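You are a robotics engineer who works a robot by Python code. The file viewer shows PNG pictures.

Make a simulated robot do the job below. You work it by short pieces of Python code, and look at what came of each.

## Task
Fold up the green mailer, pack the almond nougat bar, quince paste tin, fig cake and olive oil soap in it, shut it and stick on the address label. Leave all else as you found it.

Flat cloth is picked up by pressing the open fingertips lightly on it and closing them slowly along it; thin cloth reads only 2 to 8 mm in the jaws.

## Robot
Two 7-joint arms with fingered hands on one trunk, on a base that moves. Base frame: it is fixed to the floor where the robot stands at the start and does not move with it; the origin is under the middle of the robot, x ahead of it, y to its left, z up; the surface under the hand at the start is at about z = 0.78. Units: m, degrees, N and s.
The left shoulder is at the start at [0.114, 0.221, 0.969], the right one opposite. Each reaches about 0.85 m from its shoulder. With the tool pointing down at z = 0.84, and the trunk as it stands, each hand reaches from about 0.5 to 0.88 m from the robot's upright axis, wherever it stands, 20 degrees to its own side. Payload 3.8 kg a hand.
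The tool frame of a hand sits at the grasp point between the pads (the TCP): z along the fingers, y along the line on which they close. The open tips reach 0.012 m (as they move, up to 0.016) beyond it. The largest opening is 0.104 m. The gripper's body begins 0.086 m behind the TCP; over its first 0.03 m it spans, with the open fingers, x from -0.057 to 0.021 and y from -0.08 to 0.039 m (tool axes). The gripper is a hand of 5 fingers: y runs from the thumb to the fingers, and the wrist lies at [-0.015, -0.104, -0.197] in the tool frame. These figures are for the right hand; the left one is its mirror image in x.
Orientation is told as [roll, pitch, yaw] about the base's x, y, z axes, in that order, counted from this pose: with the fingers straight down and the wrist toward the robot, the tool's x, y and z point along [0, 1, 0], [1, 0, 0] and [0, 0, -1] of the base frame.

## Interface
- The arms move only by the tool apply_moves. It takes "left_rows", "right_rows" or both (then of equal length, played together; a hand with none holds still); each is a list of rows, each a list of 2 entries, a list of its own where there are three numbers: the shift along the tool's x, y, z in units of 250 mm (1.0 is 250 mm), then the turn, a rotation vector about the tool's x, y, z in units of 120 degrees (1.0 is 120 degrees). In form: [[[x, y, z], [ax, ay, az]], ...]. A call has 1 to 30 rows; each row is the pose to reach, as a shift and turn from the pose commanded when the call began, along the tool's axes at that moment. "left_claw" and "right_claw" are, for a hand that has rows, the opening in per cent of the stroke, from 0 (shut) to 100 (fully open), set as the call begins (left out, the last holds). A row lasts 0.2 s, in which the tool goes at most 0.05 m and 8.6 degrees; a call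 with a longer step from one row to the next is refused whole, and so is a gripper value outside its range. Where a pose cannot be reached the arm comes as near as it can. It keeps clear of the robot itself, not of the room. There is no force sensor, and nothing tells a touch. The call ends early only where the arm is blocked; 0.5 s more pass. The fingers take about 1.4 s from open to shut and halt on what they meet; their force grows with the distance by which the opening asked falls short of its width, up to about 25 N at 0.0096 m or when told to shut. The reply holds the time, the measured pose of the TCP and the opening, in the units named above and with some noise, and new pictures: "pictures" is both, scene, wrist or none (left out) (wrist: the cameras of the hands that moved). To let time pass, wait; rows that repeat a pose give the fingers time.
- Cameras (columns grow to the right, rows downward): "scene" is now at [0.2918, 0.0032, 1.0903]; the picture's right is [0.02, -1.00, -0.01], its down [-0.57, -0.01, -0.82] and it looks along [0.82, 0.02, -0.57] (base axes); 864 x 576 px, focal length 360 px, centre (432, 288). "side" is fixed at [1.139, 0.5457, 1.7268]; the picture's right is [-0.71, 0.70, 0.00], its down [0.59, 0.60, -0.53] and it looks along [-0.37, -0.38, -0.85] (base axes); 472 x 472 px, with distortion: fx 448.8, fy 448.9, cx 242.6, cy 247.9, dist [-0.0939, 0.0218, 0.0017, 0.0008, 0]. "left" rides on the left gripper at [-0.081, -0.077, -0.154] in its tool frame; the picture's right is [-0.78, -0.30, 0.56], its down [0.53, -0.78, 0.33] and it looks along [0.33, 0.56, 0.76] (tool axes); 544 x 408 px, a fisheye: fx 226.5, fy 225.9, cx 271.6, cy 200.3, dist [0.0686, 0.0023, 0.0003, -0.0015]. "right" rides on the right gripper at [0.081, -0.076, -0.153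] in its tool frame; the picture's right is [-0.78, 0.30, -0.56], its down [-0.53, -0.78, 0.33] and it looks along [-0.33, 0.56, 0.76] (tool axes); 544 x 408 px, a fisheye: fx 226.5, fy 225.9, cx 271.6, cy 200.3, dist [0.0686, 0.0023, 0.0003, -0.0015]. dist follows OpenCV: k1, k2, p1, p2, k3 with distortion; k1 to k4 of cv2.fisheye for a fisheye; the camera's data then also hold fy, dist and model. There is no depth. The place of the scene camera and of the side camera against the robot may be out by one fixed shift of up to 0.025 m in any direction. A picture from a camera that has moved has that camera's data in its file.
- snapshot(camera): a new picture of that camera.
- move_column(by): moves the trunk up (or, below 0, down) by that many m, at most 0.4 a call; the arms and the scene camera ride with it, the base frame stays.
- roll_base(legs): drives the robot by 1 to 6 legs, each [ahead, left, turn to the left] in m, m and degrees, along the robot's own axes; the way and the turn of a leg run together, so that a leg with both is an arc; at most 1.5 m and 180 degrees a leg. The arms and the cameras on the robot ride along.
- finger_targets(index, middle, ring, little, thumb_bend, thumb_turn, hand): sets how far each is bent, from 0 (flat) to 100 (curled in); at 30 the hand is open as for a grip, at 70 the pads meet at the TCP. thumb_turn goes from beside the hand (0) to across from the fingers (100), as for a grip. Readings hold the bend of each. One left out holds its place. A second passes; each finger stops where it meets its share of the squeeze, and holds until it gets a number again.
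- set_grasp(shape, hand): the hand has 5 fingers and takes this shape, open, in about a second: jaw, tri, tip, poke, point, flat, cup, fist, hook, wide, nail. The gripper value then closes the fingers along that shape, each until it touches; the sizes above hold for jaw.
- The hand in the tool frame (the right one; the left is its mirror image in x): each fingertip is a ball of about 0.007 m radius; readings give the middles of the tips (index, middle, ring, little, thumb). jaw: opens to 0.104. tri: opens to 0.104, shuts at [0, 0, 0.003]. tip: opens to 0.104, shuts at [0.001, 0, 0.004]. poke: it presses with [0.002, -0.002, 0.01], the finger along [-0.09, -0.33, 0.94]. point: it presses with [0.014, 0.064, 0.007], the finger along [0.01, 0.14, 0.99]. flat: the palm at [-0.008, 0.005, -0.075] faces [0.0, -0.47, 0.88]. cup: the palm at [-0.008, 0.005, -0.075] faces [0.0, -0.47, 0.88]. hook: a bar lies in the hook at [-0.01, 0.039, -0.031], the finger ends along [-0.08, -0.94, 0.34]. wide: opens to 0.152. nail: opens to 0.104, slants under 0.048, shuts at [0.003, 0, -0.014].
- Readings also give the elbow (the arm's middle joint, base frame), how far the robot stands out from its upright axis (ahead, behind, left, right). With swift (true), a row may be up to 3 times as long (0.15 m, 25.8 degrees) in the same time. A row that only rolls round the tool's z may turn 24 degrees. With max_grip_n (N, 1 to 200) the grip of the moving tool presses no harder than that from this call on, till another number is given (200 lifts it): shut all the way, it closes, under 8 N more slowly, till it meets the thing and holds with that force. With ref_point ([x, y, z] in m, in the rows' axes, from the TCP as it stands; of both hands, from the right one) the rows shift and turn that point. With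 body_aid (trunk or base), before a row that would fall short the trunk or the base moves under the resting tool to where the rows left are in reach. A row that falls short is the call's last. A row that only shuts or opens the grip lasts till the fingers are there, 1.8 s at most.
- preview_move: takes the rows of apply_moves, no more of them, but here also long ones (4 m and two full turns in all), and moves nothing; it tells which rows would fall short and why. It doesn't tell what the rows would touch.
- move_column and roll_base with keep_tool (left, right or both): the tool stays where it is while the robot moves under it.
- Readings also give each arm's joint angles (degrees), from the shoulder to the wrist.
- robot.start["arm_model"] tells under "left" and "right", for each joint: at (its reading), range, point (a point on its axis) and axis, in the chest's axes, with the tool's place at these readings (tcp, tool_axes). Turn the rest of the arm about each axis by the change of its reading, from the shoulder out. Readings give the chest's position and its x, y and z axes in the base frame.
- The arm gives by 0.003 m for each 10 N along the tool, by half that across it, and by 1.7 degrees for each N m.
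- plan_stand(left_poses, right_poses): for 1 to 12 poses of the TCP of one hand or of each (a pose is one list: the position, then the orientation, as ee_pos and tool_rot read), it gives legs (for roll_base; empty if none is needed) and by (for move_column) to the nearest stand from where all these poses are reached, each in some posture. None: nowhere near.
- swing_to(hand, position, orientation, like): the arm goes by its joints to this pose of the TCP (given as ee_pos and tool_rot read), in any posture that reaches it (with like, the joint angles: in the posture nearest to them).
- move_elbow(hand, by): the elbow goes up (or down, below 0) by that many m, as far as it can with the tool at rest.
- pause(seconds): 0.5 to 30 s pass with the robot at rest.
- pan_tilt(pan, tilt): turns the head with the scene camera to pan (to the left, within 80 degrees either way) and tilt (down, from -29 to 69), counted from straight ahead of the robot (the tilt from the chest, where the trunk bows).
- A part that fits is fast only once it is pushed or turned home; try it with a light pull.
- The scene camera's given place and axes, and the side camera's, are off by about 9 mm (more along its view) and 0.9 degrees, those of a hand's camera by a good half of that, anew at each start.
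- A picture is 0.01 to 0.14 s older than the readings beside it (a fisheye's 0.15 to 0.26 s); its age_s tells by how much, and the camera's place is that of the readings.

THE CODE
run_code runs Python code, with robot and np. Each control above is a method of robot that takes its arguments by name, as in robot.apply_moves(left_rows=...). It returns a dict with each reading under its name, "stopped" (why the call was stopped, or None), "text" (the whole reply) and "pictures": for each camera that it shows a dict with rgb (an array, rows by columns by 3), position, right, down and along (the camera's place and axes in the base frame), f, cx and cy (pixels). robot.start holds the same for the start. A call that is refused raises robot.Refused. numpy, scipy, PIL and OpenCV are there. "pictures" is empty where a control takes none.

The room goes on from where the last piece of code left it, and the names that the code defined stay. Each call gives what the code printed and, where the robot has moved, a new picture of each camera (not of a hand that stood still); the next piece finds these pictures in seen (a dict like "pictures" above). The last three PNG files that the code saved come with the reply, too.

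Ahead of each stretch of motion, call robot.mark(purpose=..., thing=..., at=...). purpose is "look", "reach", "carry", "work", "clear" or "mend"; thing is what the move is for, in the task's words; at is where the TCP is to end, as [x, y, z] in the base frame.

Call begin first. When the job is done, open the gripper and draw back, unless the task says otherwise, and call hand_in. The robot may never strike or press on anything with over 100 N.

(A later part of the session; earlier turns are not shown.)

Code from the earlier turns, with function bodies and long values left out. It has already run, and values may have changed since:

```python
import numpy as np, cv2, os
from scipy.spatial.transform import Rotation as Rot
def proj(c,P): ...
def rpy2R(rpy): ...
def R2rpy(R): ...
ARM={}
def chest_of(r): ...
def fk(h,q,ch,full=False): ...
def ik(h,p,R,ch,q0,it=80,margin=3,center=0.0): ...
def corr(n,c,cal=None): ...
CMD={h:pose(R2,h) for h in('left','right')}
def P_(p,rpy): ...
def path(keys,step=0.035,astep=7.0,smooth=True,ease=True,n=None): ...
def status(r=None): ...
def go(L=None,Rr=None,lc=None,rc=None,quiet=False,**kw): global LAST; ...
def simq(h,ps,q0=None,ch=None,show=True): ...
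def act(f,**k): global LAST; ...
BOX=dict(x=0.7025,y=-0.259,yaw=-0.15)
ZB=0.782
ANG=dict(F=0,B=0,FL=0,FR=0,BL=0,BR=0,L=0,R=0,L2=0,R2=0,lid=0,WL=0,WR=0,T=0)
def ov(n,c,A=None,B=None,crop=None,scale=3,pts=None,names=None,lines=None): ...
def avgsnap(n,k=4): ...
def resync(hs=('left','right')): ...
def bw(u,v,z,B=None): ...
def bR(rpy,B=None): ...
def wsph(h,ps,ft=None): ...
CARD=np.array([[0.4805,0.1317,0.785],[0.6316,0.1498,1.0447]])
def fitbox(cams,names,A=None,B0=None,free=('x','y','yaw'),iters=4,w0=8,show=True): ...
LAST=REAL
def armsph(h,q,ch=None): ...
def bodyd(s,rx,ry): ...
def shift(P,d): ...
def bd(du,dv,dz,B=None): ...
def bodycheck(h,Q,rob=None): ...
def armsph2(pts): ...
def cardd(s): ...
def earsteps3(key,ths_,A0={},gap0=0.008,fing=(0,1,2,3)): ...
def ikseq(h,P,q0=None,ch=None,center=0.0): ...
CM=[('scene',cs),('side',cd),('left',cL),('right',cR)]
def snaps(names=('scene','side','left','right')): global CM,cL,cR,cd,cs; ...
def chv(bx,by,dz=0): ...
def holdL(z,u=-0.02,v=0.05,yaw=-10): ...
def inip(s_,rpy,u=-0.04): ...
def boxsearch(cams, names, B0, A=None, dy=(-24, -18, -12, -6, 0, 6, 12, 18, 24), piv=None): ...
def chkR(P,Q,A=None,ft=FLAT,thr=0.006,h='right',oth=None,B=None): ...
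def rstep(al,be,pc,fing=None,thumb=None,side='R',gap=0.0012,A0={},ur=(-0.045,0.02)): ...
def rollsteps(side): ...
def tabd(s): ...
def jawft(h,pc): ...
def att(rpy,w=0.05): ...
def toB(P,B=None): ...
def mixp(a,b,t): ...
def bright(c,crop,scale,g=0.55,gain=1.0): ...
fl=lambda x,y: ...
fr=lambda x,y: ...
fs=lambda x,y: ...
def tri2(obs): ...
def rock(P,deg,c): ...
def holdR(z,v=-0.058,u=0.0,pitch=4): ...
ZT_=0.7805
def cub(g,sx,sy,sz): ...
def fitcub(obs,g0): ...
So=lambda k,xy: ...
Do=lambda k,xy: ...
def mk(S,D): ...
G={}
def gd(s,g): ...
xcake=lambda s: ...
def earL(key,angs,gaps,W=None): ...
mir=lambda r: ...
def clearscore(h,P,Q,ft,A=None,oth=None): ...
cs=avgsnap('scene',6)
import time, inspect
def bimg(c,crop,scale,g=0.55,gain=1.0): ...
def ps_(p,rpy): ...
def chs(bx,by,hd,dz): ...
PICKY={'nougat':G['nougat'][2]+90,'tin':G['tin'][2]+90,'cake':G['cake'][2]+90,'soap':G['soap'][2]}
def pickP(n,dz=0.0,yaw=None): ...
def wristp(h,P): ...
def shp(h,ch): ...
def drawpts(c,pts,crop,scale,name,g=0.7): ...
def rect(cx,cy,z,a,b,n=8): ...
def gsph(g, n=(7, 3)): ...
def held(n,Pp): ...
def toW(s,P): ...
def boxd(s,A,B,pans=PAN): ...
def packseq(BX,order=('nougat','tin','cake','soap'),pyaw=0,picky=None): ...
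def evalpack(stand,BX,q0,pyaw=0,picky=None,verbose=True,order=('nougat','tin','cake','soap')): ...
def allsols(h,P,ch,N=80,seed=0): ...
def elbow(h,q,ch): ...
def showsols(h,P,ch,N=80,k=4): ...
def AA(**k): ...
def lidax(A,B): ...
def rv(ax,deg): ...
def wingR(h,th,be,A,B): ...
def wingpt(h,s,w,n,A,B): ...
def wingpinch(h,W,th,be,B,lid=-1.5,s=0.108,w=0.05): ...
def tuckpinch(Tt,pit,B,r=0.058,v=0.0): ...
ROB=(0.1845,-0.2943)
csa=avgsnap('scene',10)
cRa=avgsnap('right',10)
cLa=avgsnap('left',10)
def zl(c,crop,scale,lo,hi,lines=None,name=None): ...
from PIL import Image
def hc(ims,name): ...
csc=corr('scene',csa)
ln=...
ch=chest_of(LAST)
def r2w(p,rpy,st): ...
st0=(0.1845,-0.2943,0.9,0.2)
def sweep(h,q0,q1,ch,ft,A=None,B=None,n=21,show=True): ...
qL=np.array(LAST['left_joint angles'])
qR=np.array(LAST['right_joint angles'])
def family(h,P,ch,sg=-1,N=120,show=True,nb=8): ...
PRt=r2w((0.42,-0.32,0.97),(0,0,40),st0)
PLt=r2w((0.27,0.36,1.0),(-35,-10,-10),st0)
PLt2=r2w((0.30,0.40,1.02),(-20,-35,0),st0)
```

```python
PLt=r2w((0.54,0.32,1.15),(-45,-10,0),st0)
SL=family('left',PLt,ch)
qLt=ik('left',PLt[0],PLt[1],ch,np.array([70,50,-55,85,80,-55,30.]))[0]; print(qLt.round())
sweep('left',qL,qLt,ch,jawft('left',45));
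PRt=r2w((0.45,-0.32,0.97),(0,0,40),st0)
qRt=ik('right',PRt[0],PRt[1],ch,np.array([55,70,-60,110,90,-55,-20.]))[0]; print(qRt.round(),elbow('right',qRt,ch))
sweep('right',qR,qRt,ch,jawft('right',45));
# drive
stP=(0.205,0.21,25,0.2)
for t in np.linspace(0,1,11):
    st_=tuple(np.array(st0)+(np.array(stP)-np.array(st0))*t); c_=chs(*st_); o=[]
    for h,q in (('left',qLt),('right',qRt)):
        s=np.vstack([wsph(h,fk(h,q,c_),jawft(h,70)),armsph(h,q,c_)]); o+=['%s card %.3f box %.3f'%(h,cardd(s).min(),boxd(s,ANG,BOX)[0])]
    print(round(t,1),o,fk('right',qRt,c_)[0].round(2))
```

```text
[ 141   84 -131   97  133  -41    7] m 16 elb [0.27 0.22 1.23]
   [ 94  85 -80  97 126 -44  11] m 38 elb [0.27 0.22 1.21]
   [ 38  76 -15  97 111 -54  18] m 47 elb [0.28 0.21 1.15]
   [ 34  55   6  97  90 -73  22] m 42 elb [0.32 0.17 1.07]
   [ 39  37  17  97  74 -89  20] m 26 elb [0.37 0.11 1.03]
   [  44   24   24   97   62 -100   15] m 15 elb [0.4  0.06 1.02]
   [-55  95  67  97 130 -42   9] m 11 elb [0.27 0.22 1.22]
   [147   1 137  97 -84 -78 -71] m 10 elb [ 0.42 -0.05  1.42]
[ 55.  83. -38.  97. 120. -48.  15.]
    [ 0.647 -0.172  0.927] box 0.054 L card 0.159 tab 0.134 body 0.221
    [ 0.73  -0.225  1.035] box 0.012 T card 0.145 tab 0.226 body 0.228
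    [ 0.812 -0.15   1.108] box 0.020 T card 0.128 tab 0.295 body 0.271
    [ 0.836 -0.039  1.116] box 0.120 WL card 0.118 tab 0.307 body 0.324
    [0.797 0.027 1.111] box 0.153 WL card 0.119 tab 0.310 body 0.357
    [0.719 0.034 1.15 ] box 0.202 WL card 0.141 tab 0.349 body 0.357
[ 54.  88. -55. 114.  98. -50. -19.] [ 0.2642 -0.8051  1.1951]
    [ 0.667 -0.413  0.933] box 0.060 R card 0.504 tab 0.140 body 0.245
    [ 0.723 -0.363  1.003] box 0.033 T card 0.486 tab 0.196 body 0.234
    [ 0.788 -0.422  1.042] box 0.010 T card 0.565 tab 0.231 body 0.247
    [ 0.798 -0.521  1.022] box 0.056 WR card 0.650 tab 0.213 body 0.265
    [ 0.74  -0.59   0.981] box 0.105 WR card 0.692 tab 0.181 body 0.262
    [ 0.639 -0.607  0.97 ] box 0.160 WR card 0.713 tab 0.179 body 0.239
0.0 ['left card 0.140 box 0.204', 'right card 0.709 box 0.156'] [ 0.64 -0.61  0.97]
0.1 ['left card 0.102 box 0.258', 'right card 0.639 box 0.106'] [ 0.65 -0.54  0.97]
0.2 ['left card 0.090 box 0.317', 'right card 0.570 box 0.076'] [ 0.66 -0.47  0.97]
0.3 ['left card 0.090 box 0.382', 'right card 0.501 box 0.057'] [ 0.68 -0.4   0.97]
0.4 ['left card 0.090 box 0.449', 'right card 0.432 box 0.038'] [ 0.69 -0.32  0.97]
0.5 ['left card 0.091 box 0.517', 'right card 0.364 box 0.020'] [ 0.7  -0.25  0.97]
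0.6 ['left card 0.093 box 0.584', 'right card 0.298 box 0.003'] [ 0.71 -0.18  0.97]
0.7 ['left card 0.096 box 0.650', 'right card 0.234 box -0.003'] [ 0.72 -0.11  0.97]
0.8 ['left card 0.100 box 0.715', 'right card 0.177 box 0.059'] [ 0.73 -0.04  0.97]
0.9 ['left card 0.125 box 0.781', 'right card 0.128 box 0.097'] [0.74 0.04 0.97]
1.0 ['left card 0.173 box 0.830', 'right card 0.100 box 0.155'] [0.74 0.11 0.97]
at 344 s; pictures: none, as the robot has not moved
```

```python
PLi=P_((0.585,-0.09,1.05),(0,-5,-80)); PRi=P_((0.575,-0.50,0.975),(0,-3,80))
Ls=path([CMD['left'],PLi],n=6); Rs=path([CMD['right'],PRi],n=6)
QL=simq('left',Ls); QR=simq('right',Rs)
PLt=r2w((0.52,0.33,1.15),(-45,-10,0),st0); PRt=r2w((0.38,-0.37,0.97),(0,0,40),st0)
qLt=ik('left',PLt[0],PLt[1],ch,np.array([75,82,-60,97,120,-46,14.]))[0]; print(qLt.round())
sweep('left',QL[-1],qLt,ch,jawft('left',45));
qRt=ik('right',PRt[0],PRt[1],ch,np.array([55,88,-55,114,98,-50,-19.]))[0]; print(qRt.round(),elbow('right',qRt,ch))
sweep('right',QR[-1],qRt,ch,jawft('right',45));
for t in np.linspace(0,1,11):
    st_=tuple(np.array(st0)+(np.array(stP)-np.array(st0))*t); c_=chs(*st_); o=[]
    for h,q in (('left',qLt),('right',qRt)):
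        s=np.vstack([wsph(h,fk(h,q,c_),jawft(h,70)),armsph(h,q,c_)]); o+=['%s card %.3f box %.3f'%(h,cardd(s).min(),boxd(s,ANG,BOX)[0])]
    print(round(t,1),o,fk('right',qRt,c_)[0].round(2))
```

```text
left worst 0.0000 0.0 min [ 117.   52. -137.  101.  -46.   43.  107.] max [ 143.   74. -130.  117.  -36.   56.  125.] end [ 143.   74. -137.  117.  -46.   56.  125.]
right worst 0.0000 0.0 min [ 112.   51. -138.   97.  -56.   46.  105.] max [ 133.   78. -125.  120.  -37.   50.  124.] end [ 133.   78. -138.  120.  -56.   50.  124.]
[ 73.  89. -59. 100. 128. -45.  10.]
    [ 0.585 -0.09   1.05 ] box 0.156 WL card 0.182 tab 0.256 body 0.201
    [ 0.652 -0.149  1.158] box 0.132 T card 0.183 tab 0.348 body 0.211
    [ 0.74  -0.09   1.235] box 0.156 T card 0.171 tab 0.397 body 0.243
    [0.789 0.011 1.221] box 0.204 T card 0.165 tab 0.389 body 0.298
    [0.769 0.061 1.162] box 0.213 WL card 0.146 tab 0.358 body 0.339
    [0.699 0.044 1.15 ] box 0.211 WL card 0.137 tab 0.349 body 0.349
[ 52. 108. -61. 121. 116. -41. -37.] [ 0.1907 -0.8009  1.2574]
    [ 0.575 -0.5    0.975] box 0.118 F card 0.587 tab 0.183 body 0.192
    [ 0.624 -0.445  1.048] box 0.147 T card 0.560 tab 0.240 body 0.190
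    [ 0.695 -0.503  1.085] box 0.137 T card 0.630 tab 0.273 body 0.206
    [ 0.714 -0.606  1.049] box 0.157 WR card 0.727 tab 0.240 body 0.234
    [ 0.659 -0.667  0.989] box 0.210 WR card 0.762 tab 0.190 body 0.241
    [ 0.57  -0.658  0.97 ] box 0.235 R card 0.760 tab 0.179 body 0.230
0.0 ['left card 0.136 box 0.212', 'right card 0.756 box 0.226'] [ 0.57 -0.66  0.97]
0.1 ['left card 0.096 box 0.268', 'right card 0.688 box 0.166'] [ 0.58 -0.59  0.97]
0.2 ['left card 0.089 box 0.328', 'right card 0.620 box 0.116'] [ 0.6  -0.52  0.97]
0.3 ['left card 0.090 box 0.392', 'right card 0.552 box 0.094'] [ 0.62 -0.46  0.97]
0.4 ['left card 0.092 box 0.458', 'right card 0.484 box 0.096'] [ 0.63 -0.39  0.97]
0.5 ['left card 0.095 box 0.526', 'right card 0.416 box 0.082'] [ 0.64 -0.32  0.97]
0.6 ['left card 0.099 box 0.594', 'right card 0.348 box 0.063'] [ 0.66 -0.25  0.97]
0.7 ['left card 0.098 box 0.660', 'right card 0.281 box 0.044'] [ 0.67 -0.18  0.97]
0.8 ['left card 0.108 box 0.725', 'right card 0.216 box 0.027'] [ 0.68 -0.11  0.97]
0.9 ['left card 0.136 box 0.790', 'right card 0.156 box 0.070'] [ 0.69 -0.04  0.97]
1.0 ['left card 0.183 box 0.833', 'right card 0.104 box 0.116'] [0.7  0.03 0.97]
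at 344 s; pictures: none, as the robot has not moved
```

```python
def drive(st,legs,n=8):
    x,y,h=st[:3]; out=[(x,y,h,st[3])]
    for a,l,t in legs:
        for i in range(n):
            hm=np.radians(h+t/n/2); x+=(a*np.cos(hm)-l*np.sin(hm))/n; y+=(a*np.sin(hm)+l*np.cos(hm))/n; h+=t/n
            out.append((x,y,h,st[3]))
    return out
legs=[[0.025,0.38,7],[0.055,0.115,17]]
tr=drive(st0,legs); print(np.round(tr[-1],3))
def kneed(st):
    h=np.radians(st[2]); best=9
    for sg in (1,-1):
        p=np.array(st[:2])+0.15*np.array([np.cos(h),np.sin(h)])+sg*0.14*np.array([-np.sin(h),np.cos(h)])
        best=min(best,(0.4726-np.tan(np.radians(5.2))*(p[1]+0.30))-p[0])
    return best
for st_ in tr[::2]:
    c_=chs(*st_); o=[]
    for h,q in (('left',qLt),('right',qRt)):
        s=np.vstack([wsph(h,fk(h,q,c_),jawft(h,70)),armsph(h,q,c_)]); o+=['%s card %.3f box %.3f'%(h,cardd(s).min(),boxd(s,ANG,BOX)[0])]
    print(np.round(st_,2),o,'knee %.3f'%kneed(st_))
def packseq(BX,order=('nougat','tin','cake','soap'),pyaw=0,picky=None,start=None):
    segs=[]; zst=ZB+0.0015
    for n in order:
        Pk=pickP(n,yaw=(picky or PICKY)[n]); hv=shift(Pk,[0,0,0.10])
        pl=(bw(0.0,0.0,0,BX)+np.array([0,0,zst-ZB+0.0135]),bR([0,0,pyaw],BX)); zst+=G[n][5]
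        ov_=(bw(-0.012,0.01,0.135,BX),pl[1])
        mid=(np.array([0.685,-0.06,0.925]),mixp(hv,ov_,0.55)[1])
        if n=='cake':
            Pk=shift(Pk,0.012*np.array([np.cos(np.radians(G[n][2])),np.sin(np.radians(G[n][2])),0])); hv=shift(Pk,[0.012,-0.012,0.035]); mid=(np.array([0.63,-0.06,0.915]),mixp(hv,ov_,0.4)[1])
        segs.append((n,'in',([start,hv,Pk] if (start is not None and n==order[0]) else [ov_,mid,hv,Pk]))); segs.append((n,'out',[Pk,hv,mid,ov_,pl])); segs.append((n,'up',[pl,ov_]))
    return segs
def evalpack(stand,BX,q0,pyaw=0,picky=None,verbose=True,order=('nougat','tin','cake','soap')):
    ch=chs(*stand); q=np.array(q0,float); left=list(order)
    for n,kind,keys in packseq(BX,order,pyaw,picky,fk('right',q,ch)):
        Pp=path(keys); Q=simq('right',Pp,q0=q,ch=ch,show=False); q=Q[-1]
        err=max(np.linalg.norm(fk('right',qq,ch)[0]-P[0]) for qq,P in zip(Q,Pp))
        rg=ARM['right']['rng']; mg=np.minimum(Q-rg[:,0],rg[:,1]-Q).min(0)
        dc=da=db=dg=9; kb=None
        if kind=='out': hs=held(n,keys[0])
        for qq,P in zip(Q,Pp):
            sh=wsph('right',P,jawft('right',100 if n=='soap' else 66)); sa=armsph('right',qq,ch)
            dc=min(dc,cardd(sh).min()); da=min(da,cardd(sa).min())
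            al=np.vstack([sh,sa]+([toW(hs,P)] if kind=='out' else []))
            if kind=='out': dc=min(dc,cardd(toW(hs,P)).min())
            d,k=boxd(al,ANG,BX)
            if d<db: db,kb=d,k
            for m in left:
                if m!=n: dg=min(dg,gd(al,G[m]).min())
        if kind=='up': left.remove(n)
        if verbose and kind!='up': print('%-6s %-3s n%2d err %.3f jm %3.0f(j%d) card h %.3f a %.3f box %.3f %s goods %.3f dq %2.0f'%(n,kind,len(Pp),err,mg.min(),mg.argmin()+1,dc,da,db,kb,dg,np.abs(np.diff(Q,axis=0)).max()),np.round(q).astype(int),elbow('right',q,ch).round(2))
for q_ in (qRt, ik('right',PRt[0],PRt[1],ch,np.array([0,70,10,120,89,-61,-18.]))[0]):
    print(q_.round()); evalpack(tr[-1],BOX,q_)
```

```text
[ 0.2    0.212 24.9    0.2  ]
[ 0.18 -0.29  0.9   0.2 ] ['left card 0.136 box 0.212', 'right card 0.756 box 0.226'] knee 0.127
[ 0.19 -0.2   2.65  0.2 ] ['left card 0.089 box 0.296', 'right card 0.648 box 0.136'] knee 0.119
[ 0.19 -0.1   4.4   0.2 ] ['left card 0.090 box 0.393', 'right card 0.541 box 0.093'] knee 0.114
[ 0.19 -0.01  6.15  0.2 ] ['left card 0.091 box 0.496', 'right card 0.433 box 0.094'] knee 0.107
[0.18 0.09 7.9  0.2 ] ['left card 0.092 box 0.602', 'right card 0.325 box 0.095'] knee 0.100
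[ 0.19  0.12 12.15  0.2 ] ['left card 0.094 box 0.669', 'right card 0.264 box 0.078'] knee 0.079
[ 0.2   0.15 16.4   0.2 ] ['left card 0.101 box 0.732', 'right card 0.204 box 0.047'] knee 0.062
[ 0.2   0.18 20.65  0.2 ] ['left card 0.135 box 0.795', 'right card 0.148 box 0.075'] knee 0.047
[ 0.2   0.21 24.9   0.2 ] ['left card 0.186 box 0.837', 'right card 0.100 box 0.120'] knee 0.036
[ 52. 108. -61. 121. 116. -41. -37.]
nougat in  n14 err 0.000 jm  25(j4) card h 0.060 a 0.024 box 0.139 WL goods 0.085 dq 10 [ 62  23 -58  45  93 -67 -76] [0.58 0.05 1.06]
nougat out n30 err 0.000 jm  15(j5) card h 0.021 a 0.030 box 0.012 B goods 0.082 dq 12 [  67  111 -112   90  149   -9  -53] [ 0.37 -0.26  1.23]
tin    in  n20 err 0.000 jm  18(j2) card h 0.046 a 0.121 box 0.018 WL goods 0.078 dq 22 [ 29  48 -29  84  83 -65 -57] [ 0.51 -0.12  1.02]
tin    out n23 err 0.000 jm  21(j4) card h 0.046 a 0.121 box 0.013 B goods 0.079 dq 31 [-36  36  55  92  67 -56 -24] [ 0.28 -0.21  1.03]
cake   in  n17 err 0.000 jm  14(j4) card h 0.018 a 0.145 box 0.033 lid goods 0.317 dq  6 [-40  49  18 126  81 -65 -67] [ 0.32 -0.23  1.05]
cake   out n20 err 0.000 jm  14(j4) card h 0.020 a 0.153 box 0.014 B goods 0.317 dq  6 [-39  38  56  93  68 -56 -23] [ 0.28 -0.21  1.04]
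soap   in  n26 err 0.000 jm  11(j4) card h 0.032 a 0.058 box 0.013 WL goods 9.000 dq 30 [ 54  25 -37  47  47 -48  -7] [0.57 0.02 1.04]
soap   out n28 err 0.000 jm  11(j4) card h 0.034 a 0.062 box 0.009 lid goods 9.000 dq 30 [ 23 116 -82  95  46  12  66] [ 0.41 -0.24  1.3 ]
[-23.  60.  37. 121.  87. -75. -28.]
nougat in  n14 err 0.000 jm  25(j4) card h 0.060 a 0.017 box 0.139 WL goods 0.085 dq 27 [ 57  19 -42  45  79 -73 -76] [0.57 0.06 1.05]
nougat out n30 err 0.000 jm   3(j5) card h 0.021 a 0.020 box 0.012 B goods 0.082 dq 28 [  63  111 -110   90  161   -8  -63] [ 0.38 -0.26  1.24]
tin    in  n20 err 0.022 jm   1(j1) card h 0.046 a 0.113 box 0.018 WL goods 0.078 dq 21 [-65 130  26  91 163 -23 -86] [ 0.59 -0.09  1.25]
tin    out n23 err 0.006 jm   1(j1) card h 0.046 a 0.122 box 0.013 B goods 0.079 dq 16 [  57  112 -104   92  163   -8  -63] [ 0.38 -0.26  1.25]
cake   in  n17 err 0.000 jm   4(j5) card h 0.018 a 0.145 box 0.033 lid goods 0.317 dq  5 [ 28  97 -70 126 113 -26 -74] [ 0.45 -0.24  1.21]
cake   out n20 err 0.000 jm   1(j5) card h 0.020 a 0.153 box 0.014 B goods 0.317 dq  6 [  53  114 -100   93  163   -9  -62] [ 0.37 -0.26  1.26]
soap   in  n26 err 0.078 jm   1(j1) card h 0.032 a 0.117 box 0.013 WL goods 9.000 dq 10 [-65 146  20  78 163  -1 -29] [ 0.61 -0.01  1.26]
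soap   out n28 err 0.062 jm   1(j1) card h 0.034 a 0.121 box 0.009 lid goods 9.000 dq 10 [  58  116 -101   95  142  -11  -43] [ 0.36 -0.26  1.26]
at 344 s; pictures: none, as the robot has not moved
```

```python
def quickpack(stand,BX,q0,pyaw=0):
    ch=chs(*stand); q=np.array(q0,float); rg=ARM['right']['rng']; R_=dict(err=0,jm=99,dq=0,q6=99,ca=9,tot=0)
    for n,kind,keys in packseq(BX,pyaw=pyaw,start=fk('right',q,ch)):
        Pp=path(keys,step=0.06,astep=12); Q=simq('right',Pp,q0=q,ch=ch,show=False)
        D=np.abs(np.diff(np.vstack([q,Q]),axis=0)); q=Q[-1]
        R_['err']=max(R_['err'],max(np.linalg.norm(fk('right',qq,ch)[0]-P[0]) for qq,P in zip(Q[::2],Pp[::2])))
        R_['jm']=min(R_['jm'],np.minimum(Q-rg[:,0],rg[:,1]-Q).min()); R_['dq']=max(R_['dq'],D.max()); R_['q6']=min(R_['q6'],np.abs(Q[:,5]).min()); R_['tot']+=D.sum()
        if n in('nougat','soap'): R_['ca']=min(R_['ca'],min(cardd(armsph('right',qq,ch)).min() for qq in Q[::2]))
        if R_['err']>0.004: break
    return R_
t0=time.time(); res=[]
for dz,hd,bx,by in [(dz,hd,bx,by) for dz in (0.0,0.1,0.2) for hd,bx in ((5,0.235),(15,0.22),(25,0.2),(33,0.19)) for by in (0.1,0.16,0.22)]:
    st_=(bx,by,hd,dz); c_=chs(*st_); S=shp('right',c_)
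    d=[np.linalg.norm(wristp('right',pickP(n))-S) for n in PICKY]
    if max(d)>0.602 or min(d)<0.275: continue
    P0=P_((0.70,0.03,0.96),(0,0,65))
    q0=ik('right',P0[0],P0[1],c_,np.array([25,45,-15,100,80,-70,-40.]))[0]
    r_=quickpack(st_,BOX,q0); res.append((st_,r_))
    print(st_,'knee %.3f'%kneed(st_),np.round(d,2),q0.round().astype(int),{k:round(float(v),3) for k,v in r_.items()})
print(time.time()-t0)
```

```text
(0.2, 0.22, 25, 0.2) knee 0.036 [0.59 0.5  0.33 0.59] [-23  57  38 119  86 -77 -32] {'err': 0.005, 'jm': 1.0, 'dq': 26.059, 'q6': 9.461, 'ca': 0.017, 'tot': 1784.165}
(0.19, 0.16, 33, 0.2) knee 0.042 [0.6  0.49 0.31 0.59] [-28  53  43 125  81 -76 -24] {'err': 0.049, 'jm': 1.0, 'dq': 32.736, 'q6': 0.256, 'ca': 0.03, 'tot': 3440.452}
(0.19, 0.22, 33, 0.2) knee 0.036 [0.57 0.49 0.32 0.57] [-32  47  53 121  85 -82 -34] {'err': 0.026, 'jm': 1.0, 'dq': 32.863, 'q6': 0.733, 'ca': 0.03, 'tot': 3402.322}
2.7936434745788574
at 344 s; pictures: none, as the robot has not moved
```

```python
t0=time.time(); res=[]
cake2=shift(pickP('cake'),[0.012,0.002,0])
for dz,hd,bx,by in [(dz,hd,bx,by) for dz in (0.0,0.06,0.12,0.2) for hd,bx in ((-5,0.215),(5,0.235),(5,0.21),(12,0.225),(12,0.195),(20,0.21),(20,0.18),(25,0.2)) for by in (0.14,0.19,0.24)]:
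    st_=(bx,by,hd,dz); c_=chs(*st_); S=shp('right',c_)
    d=[np.linalg.norm(wristp('right',P)-S) for P in (pickP('nougat'),pickP('soap'),cake2)]
    if max(d)>0.605 or min(d)<0.262: continue
    P0=P_((0.70,0.03,0.96),(0,0,65))
    q0=ik('right',P0[0],P0[1],c_,np.array([25,45,-15,100,80,-70,-40.]))[0]
    r_=quickpack(st_,BOX,q0); res.append((st_,r_))
    print(st_,'knee %.3f'%kneed(st_),np.round(d,2),q0.round().astype(int),{k:round(float(v),3) for k,v in r_.items()})
print(time.time()-t0)
```

```text
(0.215, 0.19, -5, 0.0) knee 0.040 [0.6  0.59 0.27] [  88   35  -25  109   90 -107   -6] {'err': 0.164, 'jm': 1.0, 'dq': 30.146, 'q6': 40.839, 'ca': 0.029, 'tot': 2832.792}
(0.215, 0.24, -5, 0.0) knee 0.035 [0.58 0.57 0.27] [  86   41  -22  108   94 -107  -12] {'err': 0.135, 'jm': 1.0, 'dq': 30.0, 'q6': 41.108, 'ca': 0.029, 'tot': 2702.953}
(0.215, 0.24, -5, 0.06) knee 0.035 [0.6 0.6 0.3] [  70   42  -21  109   88 -101  -19] {'err': 0.103, 'jm': 1.0, 'dq': 25.221, 'q6': 31.265, 'ca': 0.014, 'tot': 2675.954}
(0.21, 0.24, 5, 0.06) knee 0.062 [0.56 0.56 0.27] [ 57  61  -9 116  97 -96 -18] {'err': 0.037, 'jm': 1.0, 'dq': 29.504, 'q6': 25.797, 'ca': 0.043, 'tot': 2822.288}
(0.235, 0.19, 5, 0.12) knee 0.042 [0.59 0.58 0.28] [ 43  54 -12 122  85 -90 -16] {'err': 0.092, 'jm': 1.0, 'dq': 29.322, 'q6': 23.746, 'ca': 0.036, 'tot': 3079.042}
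(0.235, 0.24, 5, 0.12) knee 0.037 [0.57 0.57 0.29] [ 35  61  -4 119  91 -88 -23] {'err': 0.063, 'jm': 1.0, 'dq': 29.546, 'q6': 6.458, 'ca': 0.035, 'tot': 3034.832}
(0.21, 0.24, 5, 0.12) knee 0.062 [0.59 0.59 0.31] [ 42  57  -8 114  89 -90 -25] {'err': 0.078, 'jm': 1.0, 'dq': 30.83, 'q6': 7.825, 'ca': 0.016, 'tot': 2895.488}
(0.225, 0.14, 12, 0.12) knee 0.041 [0.6  0.58 0.27] [ 39  57  -9 126  83 -87  -9] {'err': 0.081, 'jm': 1.0, 'dq': 35.347, 'q6': 2.1, 'ca': 0.047, 'tot': 3434.496}
(0.225, 0.19, 12, 0.12) knee 0.037 [0.57 0.57 0.27] [ 26  65   4 125  91 -84 -16] {'err': 0.051, 'jm': 1.0, 'dq': 35.451, 'q6': 24.186, 'ca': 0.049, 'tot': 3107.354}
(0.225, 0.24, 12, 0.12) knee 0.032 [0.55 0.55 0.28] [ 11  68  20 122  96 -84 -25] {'err': 0.023, 'jm': 1.0, 'dq': 30.616, 'q6': 6.388, 'ca': 0.047, 'tot': 3208.762}
(0.195, 0.19, 12, 0.12) knee 0.067 [0.6  0.59 0.3 ] [ 36  61  -4 118  88 -87 -19] {'err': 0.067, 'jm': 1.0, 'dq': 25.943, 'q6': 6.653, 'ca': 0.025, 'tot': 3210.315}
(0.195, 0.24, 12, 0.12) knee 0.062 [0.58 0.58 0.3 ] [ 24  67   8 115  95 -85 -26] {'err': 0.041, 'jm': 1.0, 'dq': 33.062, 'q6': 6.431, 'ca': 0.025, 'tot': 3058.688}
(0.21, 0.24, 20, 0.12) knee 0.032 [0.54 0.54 0.27] [ -7  61  44 123  94 -90 -26] {'err': 0.015, 'jm': 1.0, 'dq': 25.658, 'q6': 42.093, 'ca': 0.076, 'tot': 475.067}
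(0.18, 0.14, 20, 0.12) knee 0.071 [0.6  0.59 0.29] [ 25  66   5 122  88 -82 -13] {'err': 0.051, 'jm': 1.0, 'dq': 35.616, 'q6': 5.329, 'ca': 0.034, 'tot': 3289.042}
(0.18, 0.19, 20, 0.12) knee 0.066 [0.58 0.58 0.29] [  8  68  24 120  93 -83 -20] {'err': 0.024, 'jm': 1.0, 'dq': 30.64, 'q6': 7.522, 'ca': 0.037, 'tot': 3304.234}
(0.18, 0.24, 20, 0.12) knee 0.062 [0.56 0.57 0.3 ] [ -1  65  36 117  95 -88 -28] {'err': 0.028, 'jm': 1.0, 'dq': 27.108, 'q6': 43.506, 'ca': 0.06, 'tot': 519.724}
(0.2, 0.24, 25, 0.12) knee 0.034 [0.53 0.53 0.27] [-13  56  54 123  94 -94 -28] {'err': 0.0, 'jm': 1.0, 'dq': 27.328, 'q6': 6.4, 'ca': 0.073, 'tot': 3806.185}
(0.21, 0.24, 20, 0.2) knee 0.032 [0.6  0.59 0.34] [-17  61  30 117  89 -75 -33] {'err': 0.011, 'jm': 1.0, 'dq': 33.183, 'q6': 11.544, 'ca': 0.01, 'tot': 1785.238}
(0.2, 0.19, 25, 0.2) knee 0.039 [0.6  0.6  0.33] [-20  60  32 121  84 -74 -27] {'err': 0.01, 'jm': 1.0, 'dq': 29.39, 'q6': 4.445, 'ca': 0.016, 'tot': 1764.458}
(0.2, 0.24, 25, 0.2) knee 0.034 [0.59 0.59 0.34] [-25  56  41 118  87 -79 -35] {'err': 0.05, 'jm': 1.0, 'dq': 31.19, 'q6': 3.325, 'ca': 0.016, 'tot': 3525.866}
14.956959247589111
at 344 s; pictures: none, as the robot has not moved
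```

```python
def segcost(keys,q0,ch,ft,hs=None,qdes=None,goods=(),det=False,step=0.045,BX=None):
    BX=BX or BOX
    Pp=path(keys,step=step,astep=8); Q=simq('right',Pp,q0=q0,ch=ch,show=False); rg=ARM['right']['rng']
    D=np.abs(np.diff(np.vstack([q0,Q]),axis=0))
    err=max(np.linalg.norm(fk('right',qq,ch)[0]-P[0]) for qq,P in zip(Q[::-3],Pp[::-3]))
    jm=np.minimum(Q-rg[:,0],rg[:,1]-Q)[:,[0,1,2,4,5,6]].min()
    S=[];SA=[]
    for qq,P in zip(Q,Pp):
        S.append(wsph('right',P,ft)[::2]); SA.append(armsph('right',qq,ch))
        if hs is not None: S.append(toW(hs,P))
    S=np.vstack(S); SA=np.vstack(SA); al=np.vstack([S,SA])
    dc=cardd(S).min(); da=cardd(SA).min(); db,kb=boxd(al,ANG,BX,['F','B','lid','T','WL','L','L2'])
    dg=min([gd(al,G[m]).min() for m in goods]+[9])
    ln=sum(np.linalg.norm(a[0]-b[0]) for a,b in zip(Pp[1:],Pp[:-1]))
    c=D.sum()/300+ln*1.5+err*200+max(0,15-jm)*0.1+max(0,Q[:,1].max()-72)*0.05+max(0,25-np.abs(Q[:,5]).min())*0.05+max(0,D.max()-14)*0.03
    c+=max(0,0.035-dc)*60+max(0,0.04-da)*60+max(0,0.02-db)*100+max(0,0.03-dg)*60
    if qdes is not None: c+=np.abs(Q[-1][1]-qdes)*0.01
    if det: print('n%d len %.2f err %.3f jm %.0f q2max %.0f q6min %.0f dq %.0f tot %.0f card %.3f arm %.3f box %.3f %s goods %.3f'%(len(Pp),ln,err,jm,Q[:,1].max(),np.abs(Q[:,5]).min(),D.max(),D.sum(),dc,da,db,kb,dg),Q[-1].round().astype(int),elbow('right',Q[-1],ch).round(2))
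    return c,Q[-1]
def rsearch(f,x0,sig,n=120,seed=0):
    r_=np.random.default_rng(seed); x=np.array(x0,float); fx=f(x); s=1.0
    for i in range(n):
        m=r_.random(len(x))<0.5
        y=x+s*np.array(sig)*r_.standard_normal(len(x))*m; fy=f(y)
        if fy<fx: x,fx=y,fy; s=min(s*1.3,1.5)
        else: s=max(s*0.96,0.25)
    return x,fx
def outkeys(Pk,pl,x):
    hv=(Pk[0]+np.array([x[6],x[7],0.06]),Pk[1]); via=P_(x[:3],x[3:6])
    ov_=(bw(-0.014,0.01,0.135),bR([0,x[9],x[8]])@bR([0,0,0]).T@pl[1])
    return [Pk,hv,via,ov_,pl]
t0=time.time()
for st_ in [(0.195,0.20,28,0.2),(0.205,0.21,21,0.13)]:
    c_=chs(*st_); Pk=pickP('nougat'); pl=(bw(-0.004,0,0.015),bR([0,0,0]))
    q0=ik('right',Pk[0],Pk[1],c_,np.array([60,25,-58,50,93,-67,-76.]))[0]; hs=held('nougat',Pk); ft=jawft('right',55)
    f=lambda x: segcost(outkeys(Pk,pl,x),q0,c_,ft,hs,35,('tin','soap','cake'))[0]
    x,fx=rsearch(f,[0.70,-0.04,0.925,0,0,50,0,-0.02,0,0],[0.02,0.04,0.02,10,10,15,0.01,0.01,10,8],110)
    print(st_,q0.round(),x.round(3),fx); segcost(outkeys(Pk,pl,x),q0,c_,ft,hs,35,('tin','soap','cake'),True)
print(time.time()-t0)
```

```text
(0.195, 0.2, 28, 0.2) [ 61.  25. -57.  46.  93. -67. -74.] [ 0.701 -0.041  0.878 -4.841 -0.693 51.163  0.003 -0.033 -5.236  0.   ] 8.77611819804944
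n24 len 0.76 err 0.000 jm 15 q2max 132 q6min 8 dq 12 tot 610 card 0.034 arm 0.042 box 0.011 WL goods 0.056 [  72  116 -117   92  143   -8  -48] [ 0.37 -0.27  1.23]
(0.205, 0.21, 21, 0.13) [ 69.  28. -58.  65.  90. -72. -61.] [ 0.698 -0.05   0.876 -8.59   4.687 48.801  0.016 -0.038 -1.644 10.289] 8.326670070112568
n24 len 0.76 err 0.000 jm 14 q2max 133 q6min 16 dq 13 tot 530 card 0.036 arm 0.068 box 0.010 WL goods 0.054 [ 66 122 -97 101 127 -16 -31] [ 0.34 -0.26  1.19]
25.01273274421692
at 344 s; pictures: none, as the robot has not moved
```

```python
from scipy.optimize import fsolve
stP=(0.195,0.20,28,0.2)
def legs_to(st,l1,tgt):
    f=lambda x: np.array(drive(st,([l1] if l1 else [])+[[x[0],x[1],tgt[2]-st[2]-(l1[2] if l1 else 0)]],20)[-1][:2])-np.array(tgt[:2])
    x=fsolve(f,[0,0.1]); return ([l1] if l1 else [])+[[round(float(x[0]),4),round(float(x[1]),4),float(tgt[2]-st[2]-(l1[2] if l1 else 0))]]
legs=legs_to(st0,[0.02,0.40,7.0],stP); print(legs)
tr=drive(st0,legs)
for st_ in tr[8:]:
    c_=chs(*st_); s=np.vstack([wsph('right',fk('right',qRt,c_),jawft('right',70)),armsph('right',qRt,c_)])
    print(np.round(st_,2),'card %.3f box %.3f knee %.3f'%(cardd(s).min(),boxd(s,ANG,BOX)[0],kneed(st_)))
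robot.mark(purpose='clear',thing='green mailer',at=PRi[0].tolist())
go(Ls,Rs,rc=68,quiet=True)
robot.mark(purpose='clear',thing='green mailer',at=PLt[0].tolist())
act(robot.swing_to,hand='left',position=PLt[0].tolist(),orientation=R2rpy(PLt[1]).tolist(),like=qLt.tolist())
robot.mark(purpose='reach',thing='almond nougat bar',at=PRt[0].tolist())
act(robot.swing_to,hand='right',position=PRt[0].tolist(),orientation=R2rpy(PRt[1]).tolist(),like=qRt.tolist())
resync(); status()
```

```text
[[0.02, 0.4, 7.0], [0.0495, 0.0835, 20.1]]
[0.17 0.11 7.9  0.2 ] card 0.305 box 0.093 knee 0.105
[ 0.18  0.12 10.41  0.2 ] card 0.275 box 0.094 knee 0.094
[ 0.18  0.13 12.92  0.2 ] card 0.245 box 0.079 knee 0.083
[ 0.19  0.14 15.44  0.2 ] card 0.216 box 0.061 knee 0.074
[ 0.19  0.15 17.95  0.2 ] card 0.188 box 0.052 knee 0.065
[ 0.19  0.16 20.46  0.2 ] card 0.160 box 0.065 knee 0.057
[ 0.19  0.18 22.98  0.2 ] card 0.135 box 0.091 knee 0.050
[ 0.19  0.19 25.49  0.2 ] card 0.111 box 0.112 knee 0.044
[ 0.2  0.2 28.   0.2] card 0.090 box 0.127 knee 0.039
NOTE ["left joints allow a turn about the tool's z of: [320.0, -30.0]", "right joints allow a turn about the tool's z of: [30.0, -250.0]"]
left cmd [0.6994 0.0441 1.1503] [-45.   -10.02   0.91] fit 0.0010 n 35 meas [0.7009, 0.0437, 1.1502] [-44.9, -10.0, 0.9]
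right cmd [ 0.5699 -0.6578  0.9698] [ 0.01 -0.01 40.89] fit 0.0012 n 35 meas [0.5703, -0.6599, 0.9705] [-0.1, 0.0, 40.8]
left [0.7009 0.0437 1.1502] [-44.9, -10.0, 0.9] err mm [ 1.5 -0.4 -0.1] 0.1deg w 0.0471 jaw q [108.  90. -94. 101. 128. -45.  11.]
right [ 0.5703 -0.6599  0.9705] [-0.1, 0.0, 40.8] err mm [ 0.4 -2.1  0.7] 0.1deg w 0.0683 jaw q [ 52. 109. -60. 121. 117. -42. -37.]
t 354.3 stopped None
at 354 s; pictures: scene, right, left, side
```

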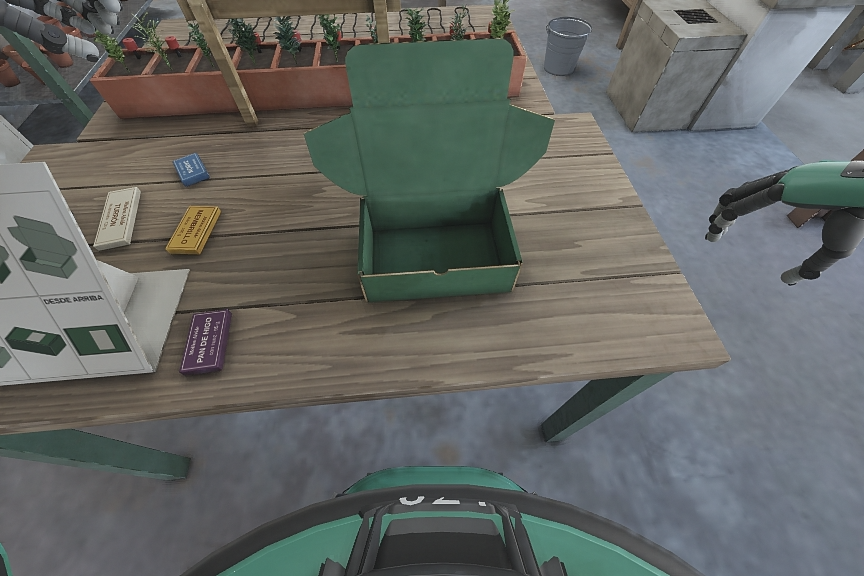

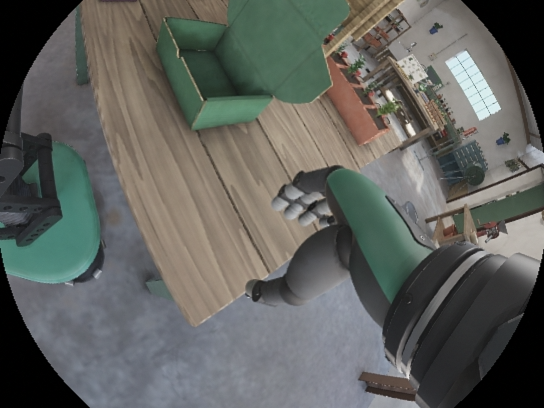

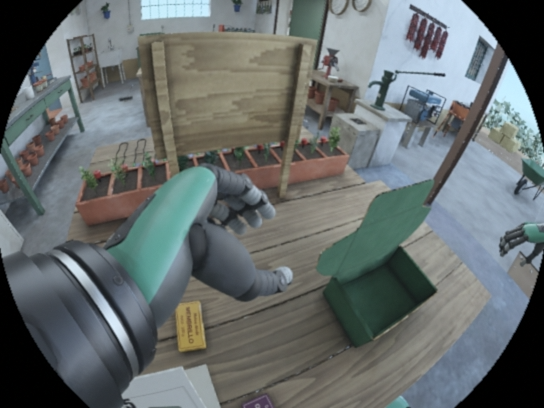

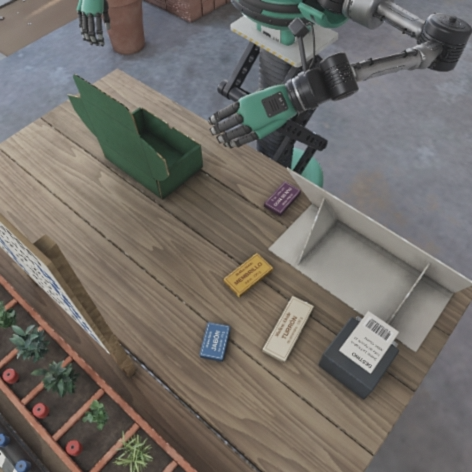

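```python
snaps()
CMa=[(n,avgsnap(n,5)) for n in ('scene','side','left','right')]
print([ (type(a),type(b)) for a,b in CM], [a if isinstance(a,str) else None for a,b in CM])
r=fitbox(CM,['F','lid','T','WL','WR'],A=ANG,B0=BOX,free=('x','y','yaw','F','B','lid','T','WL','WR')); print(r)
VIEW0=dict(CMa)
ov('scene',cs,r[0],r[1],crop=(290,25,570,315),scale=3.3)
robot.mark(purpose='reach',thing='almond nougat bar',at=[0.70,0.05,0.97])
act(robot.roll_base,legs=legs)
resync(); status(); print(LAST['robot x, y, heading'],LAST['chest position'],LAST['stopped'])
```

```text
[(<class 'str'>, <class 'dict'>), (<class 'str'>, <class 'dict'>), (<class 'str'>, <class 'dict'>), (<class 'str'>, <class 'dict'>)] ['scene', 'side', 'left', 'right']
{'x': 0.6982, 'y': -0.287, 'yaw': 5.4683, 'F': 89.5537, 'B': 86.5168, 'lid': -0.9729, 'T': 2.0605, 'WL': 0.7153, 'WR': 0.0685} n 468 med 0.38
({'F': 89.55366400270086, 'B': 86.51680686051974, 'FL': 90, 'FR': 90, 'BL': 90, 'BR': 90, 'L': 90, 'R': 90, 'L2': 180, 'R2': 180, 'lid': -0.9728876578842985, 'WL': 0.7153349255718486, 'WR': 0.0685164828798969, 'T': 2.0604898185700353}, {'x': 0.6981799491797301, 'y': -0.28699619730660125, 'yaw': 5.468299386796898})
scene crop (290, 25, 570, 315) scale 3.3
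left cmd [0.49   0.7523 1.1499] [-44.85  -9.97  28.7 ] fit 0.0011 n 35 meas [0.4896, 0.7541, 1.149] [-44.8, -10.0, 28.7]
right cmd [0.7039 0.0711 0.9698] [ 0.01 -0.   68.71] fit 0.0012 n 35 meas [0.7041, 0.0717, 0.9695] [0.0, 0.1, 68.7]
left [0.4896 0.7541 1.149 ] [-44.8, -10.0, 28.7] err mm [-0.4  1.8 -0.9] 0.1deg w 0.0471 jaw q [108.  90. -94. 101. 128. -45.  11.]
right [0.7041 0.0717 0.9695] [0.0, 0.1, 68.7] err mm [ 0.2  0.6 -0.3] 0.1deg w 0.0683 jaw q [ 52. 109. -60. 121. 117. -42. -37.]
t 358.7 stopped None
[0.1944, 0.2155, 28.5] [0.1921, 0.2156, 1.2031] None
at 359 s; pictures: scene, right, left, side
```

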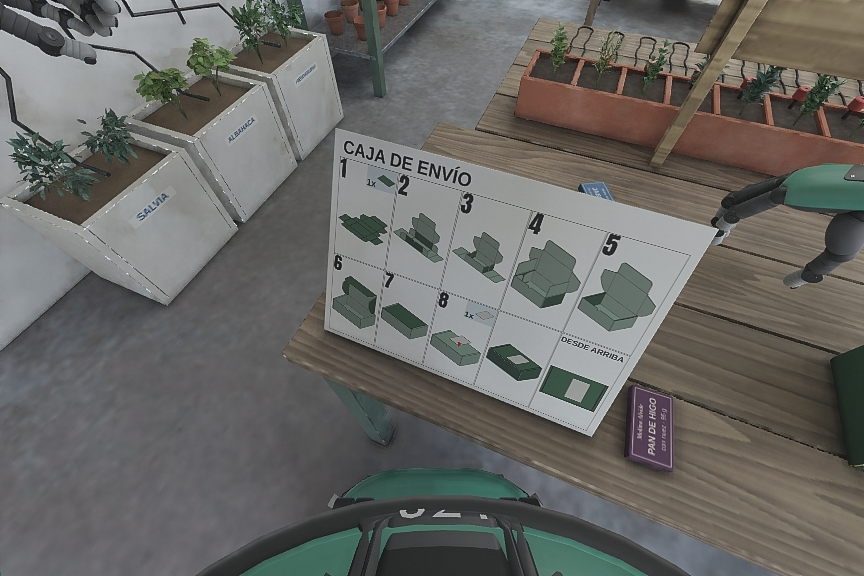

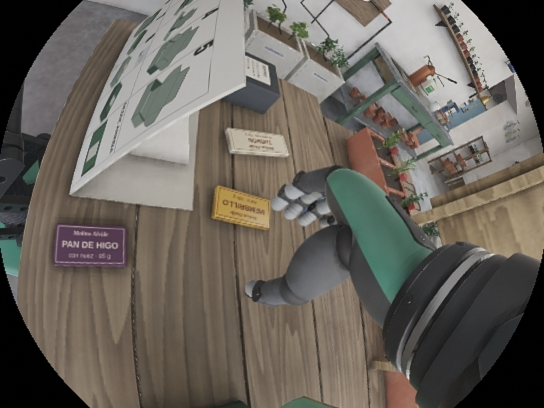

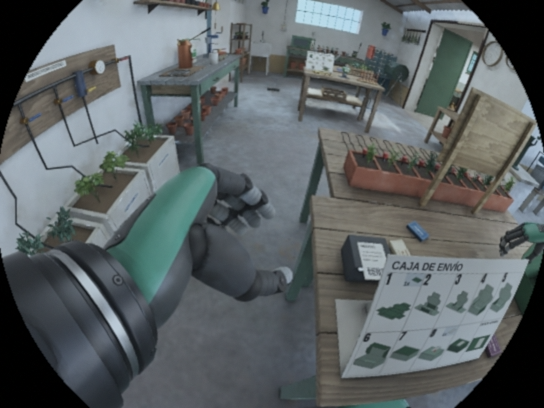

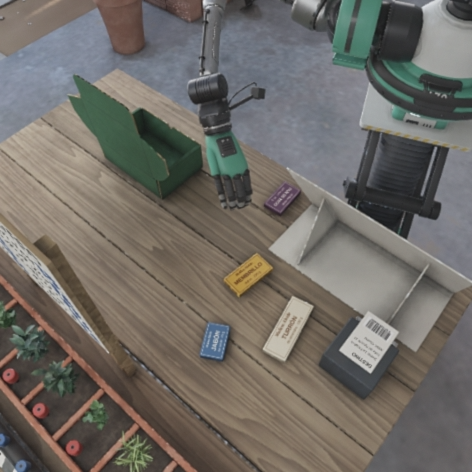

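```python
ROB=(0.1944,0.2155); BOX.update(r[1]); ANG.update(B=86.5,lid=-1.0,T=1.0)
snaps(); csa=avgsnap('scene',5); cRa=avgsnap('right',4); VIEW1=dict(scene=csa,right=cRa,left=avgsnap('left',5),side=avgsnap('side',6))
def gout(g,z=None,n=6):
    c,s_=np.cos(np.radians(g[2])),np.sin(np.radians(g[2])); z=ZT_+g[5] if z is None else z
    k=[(1,1),(1,-1),(-1,-1),(-1,1),(1,1)]; o=[]
    for i in range(4):
        for t in np.linspace(0,1,n):
            a=(k[i][0]*(1-t)+k[i+1][0]*t)*g[3]/2; b=(k[i][1]*(1-t)+k[i+1][1]*t)*g[4]/2
            o.append((g[0]+a*c-b*s_,g[1]+a*s_+b*c,z))
    return o
cl=[tuple(CARD[0]+(CARD[1]-CARD[0])*t) for t in np.linspace(0,1,10)]
pl_=[(gout(G[n]),'red') for n in G]+[(cl,'blue')]
drawpts(corr('right',cRa),pl_,(40,40,320,280),4,'a.png',0.9)
drawpts(corr('scene',csa),pl_,(310,200,730,490),2.8,'b.png',0.8)
drawpts(corr('left',VIEW1['left']),pl_,(320,210,440,300),9,'c.png',0.9)
```

```text
at 359 s; pictures: a.png, b.png, c.png
```

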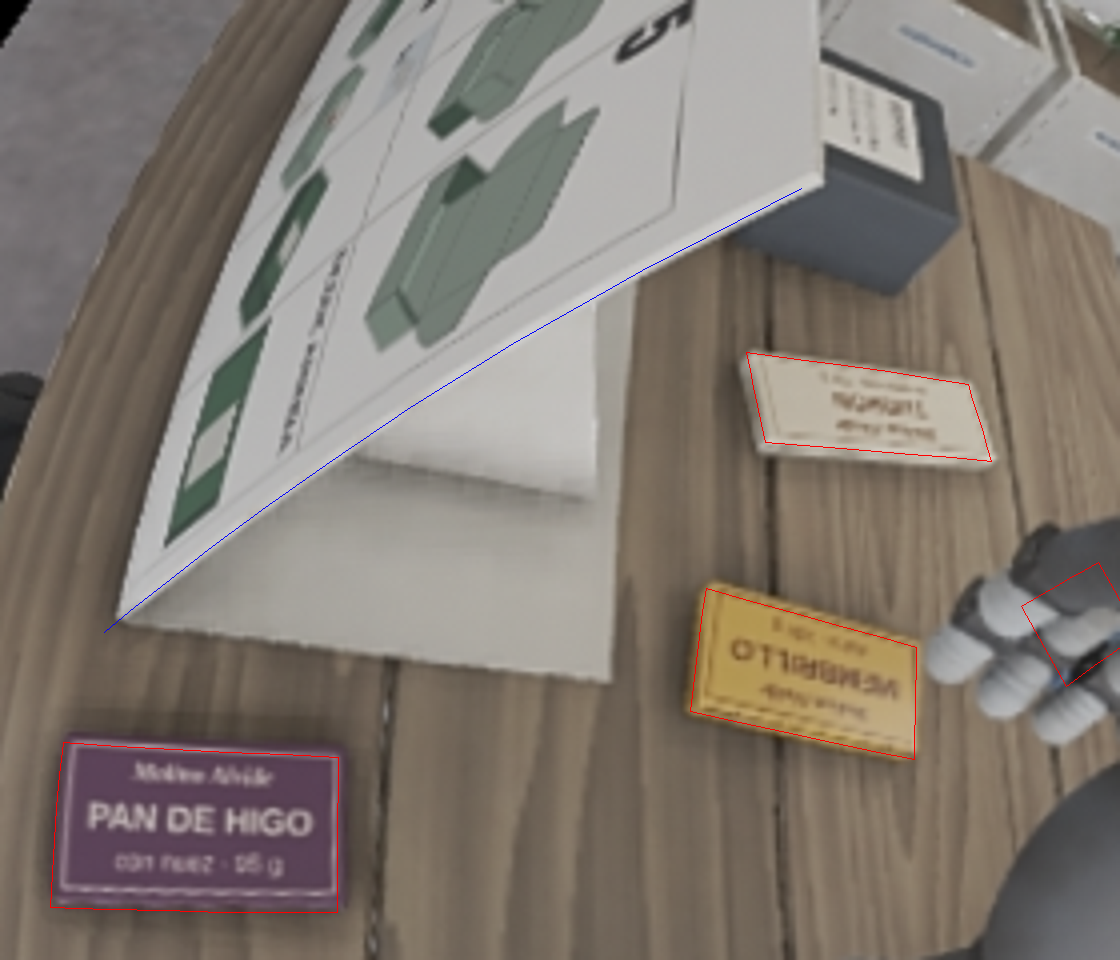

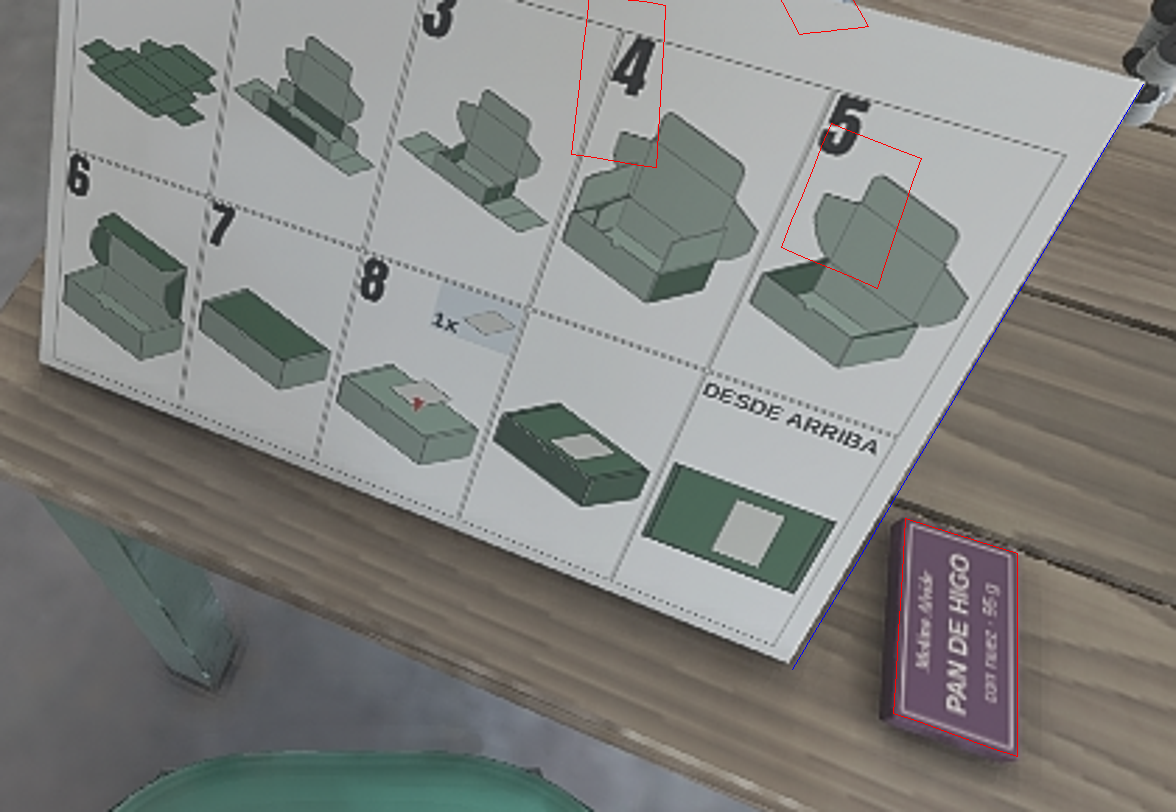

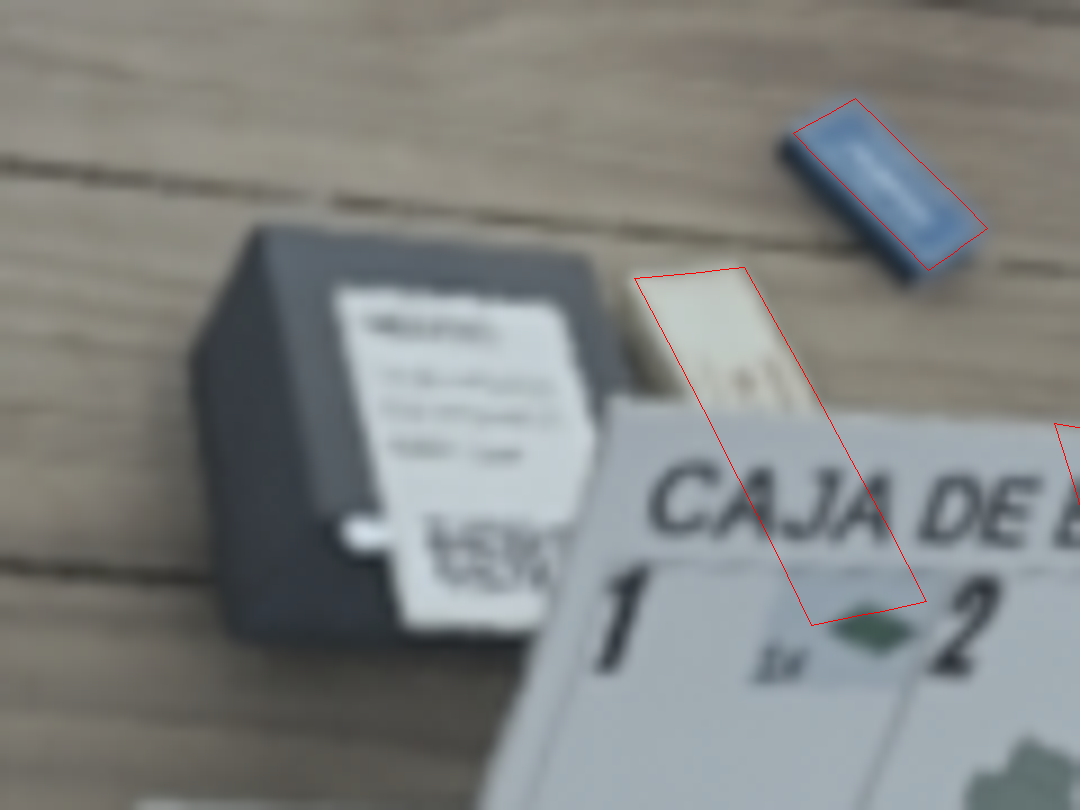

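```python
bimg(VIEW1['side'],(310,300,410,410),9,0.7,1.1).save('a.png')
bimg(VIEW1['right'],(210,40,290,125),11,0.7,1.1).save('b.png')
bimg(VIEW1['left'],(335,225,400,290),14,0.7,1.1).save('c.png')
```

```text
at 359 s; pictures: a.png, b.png, c.png
```

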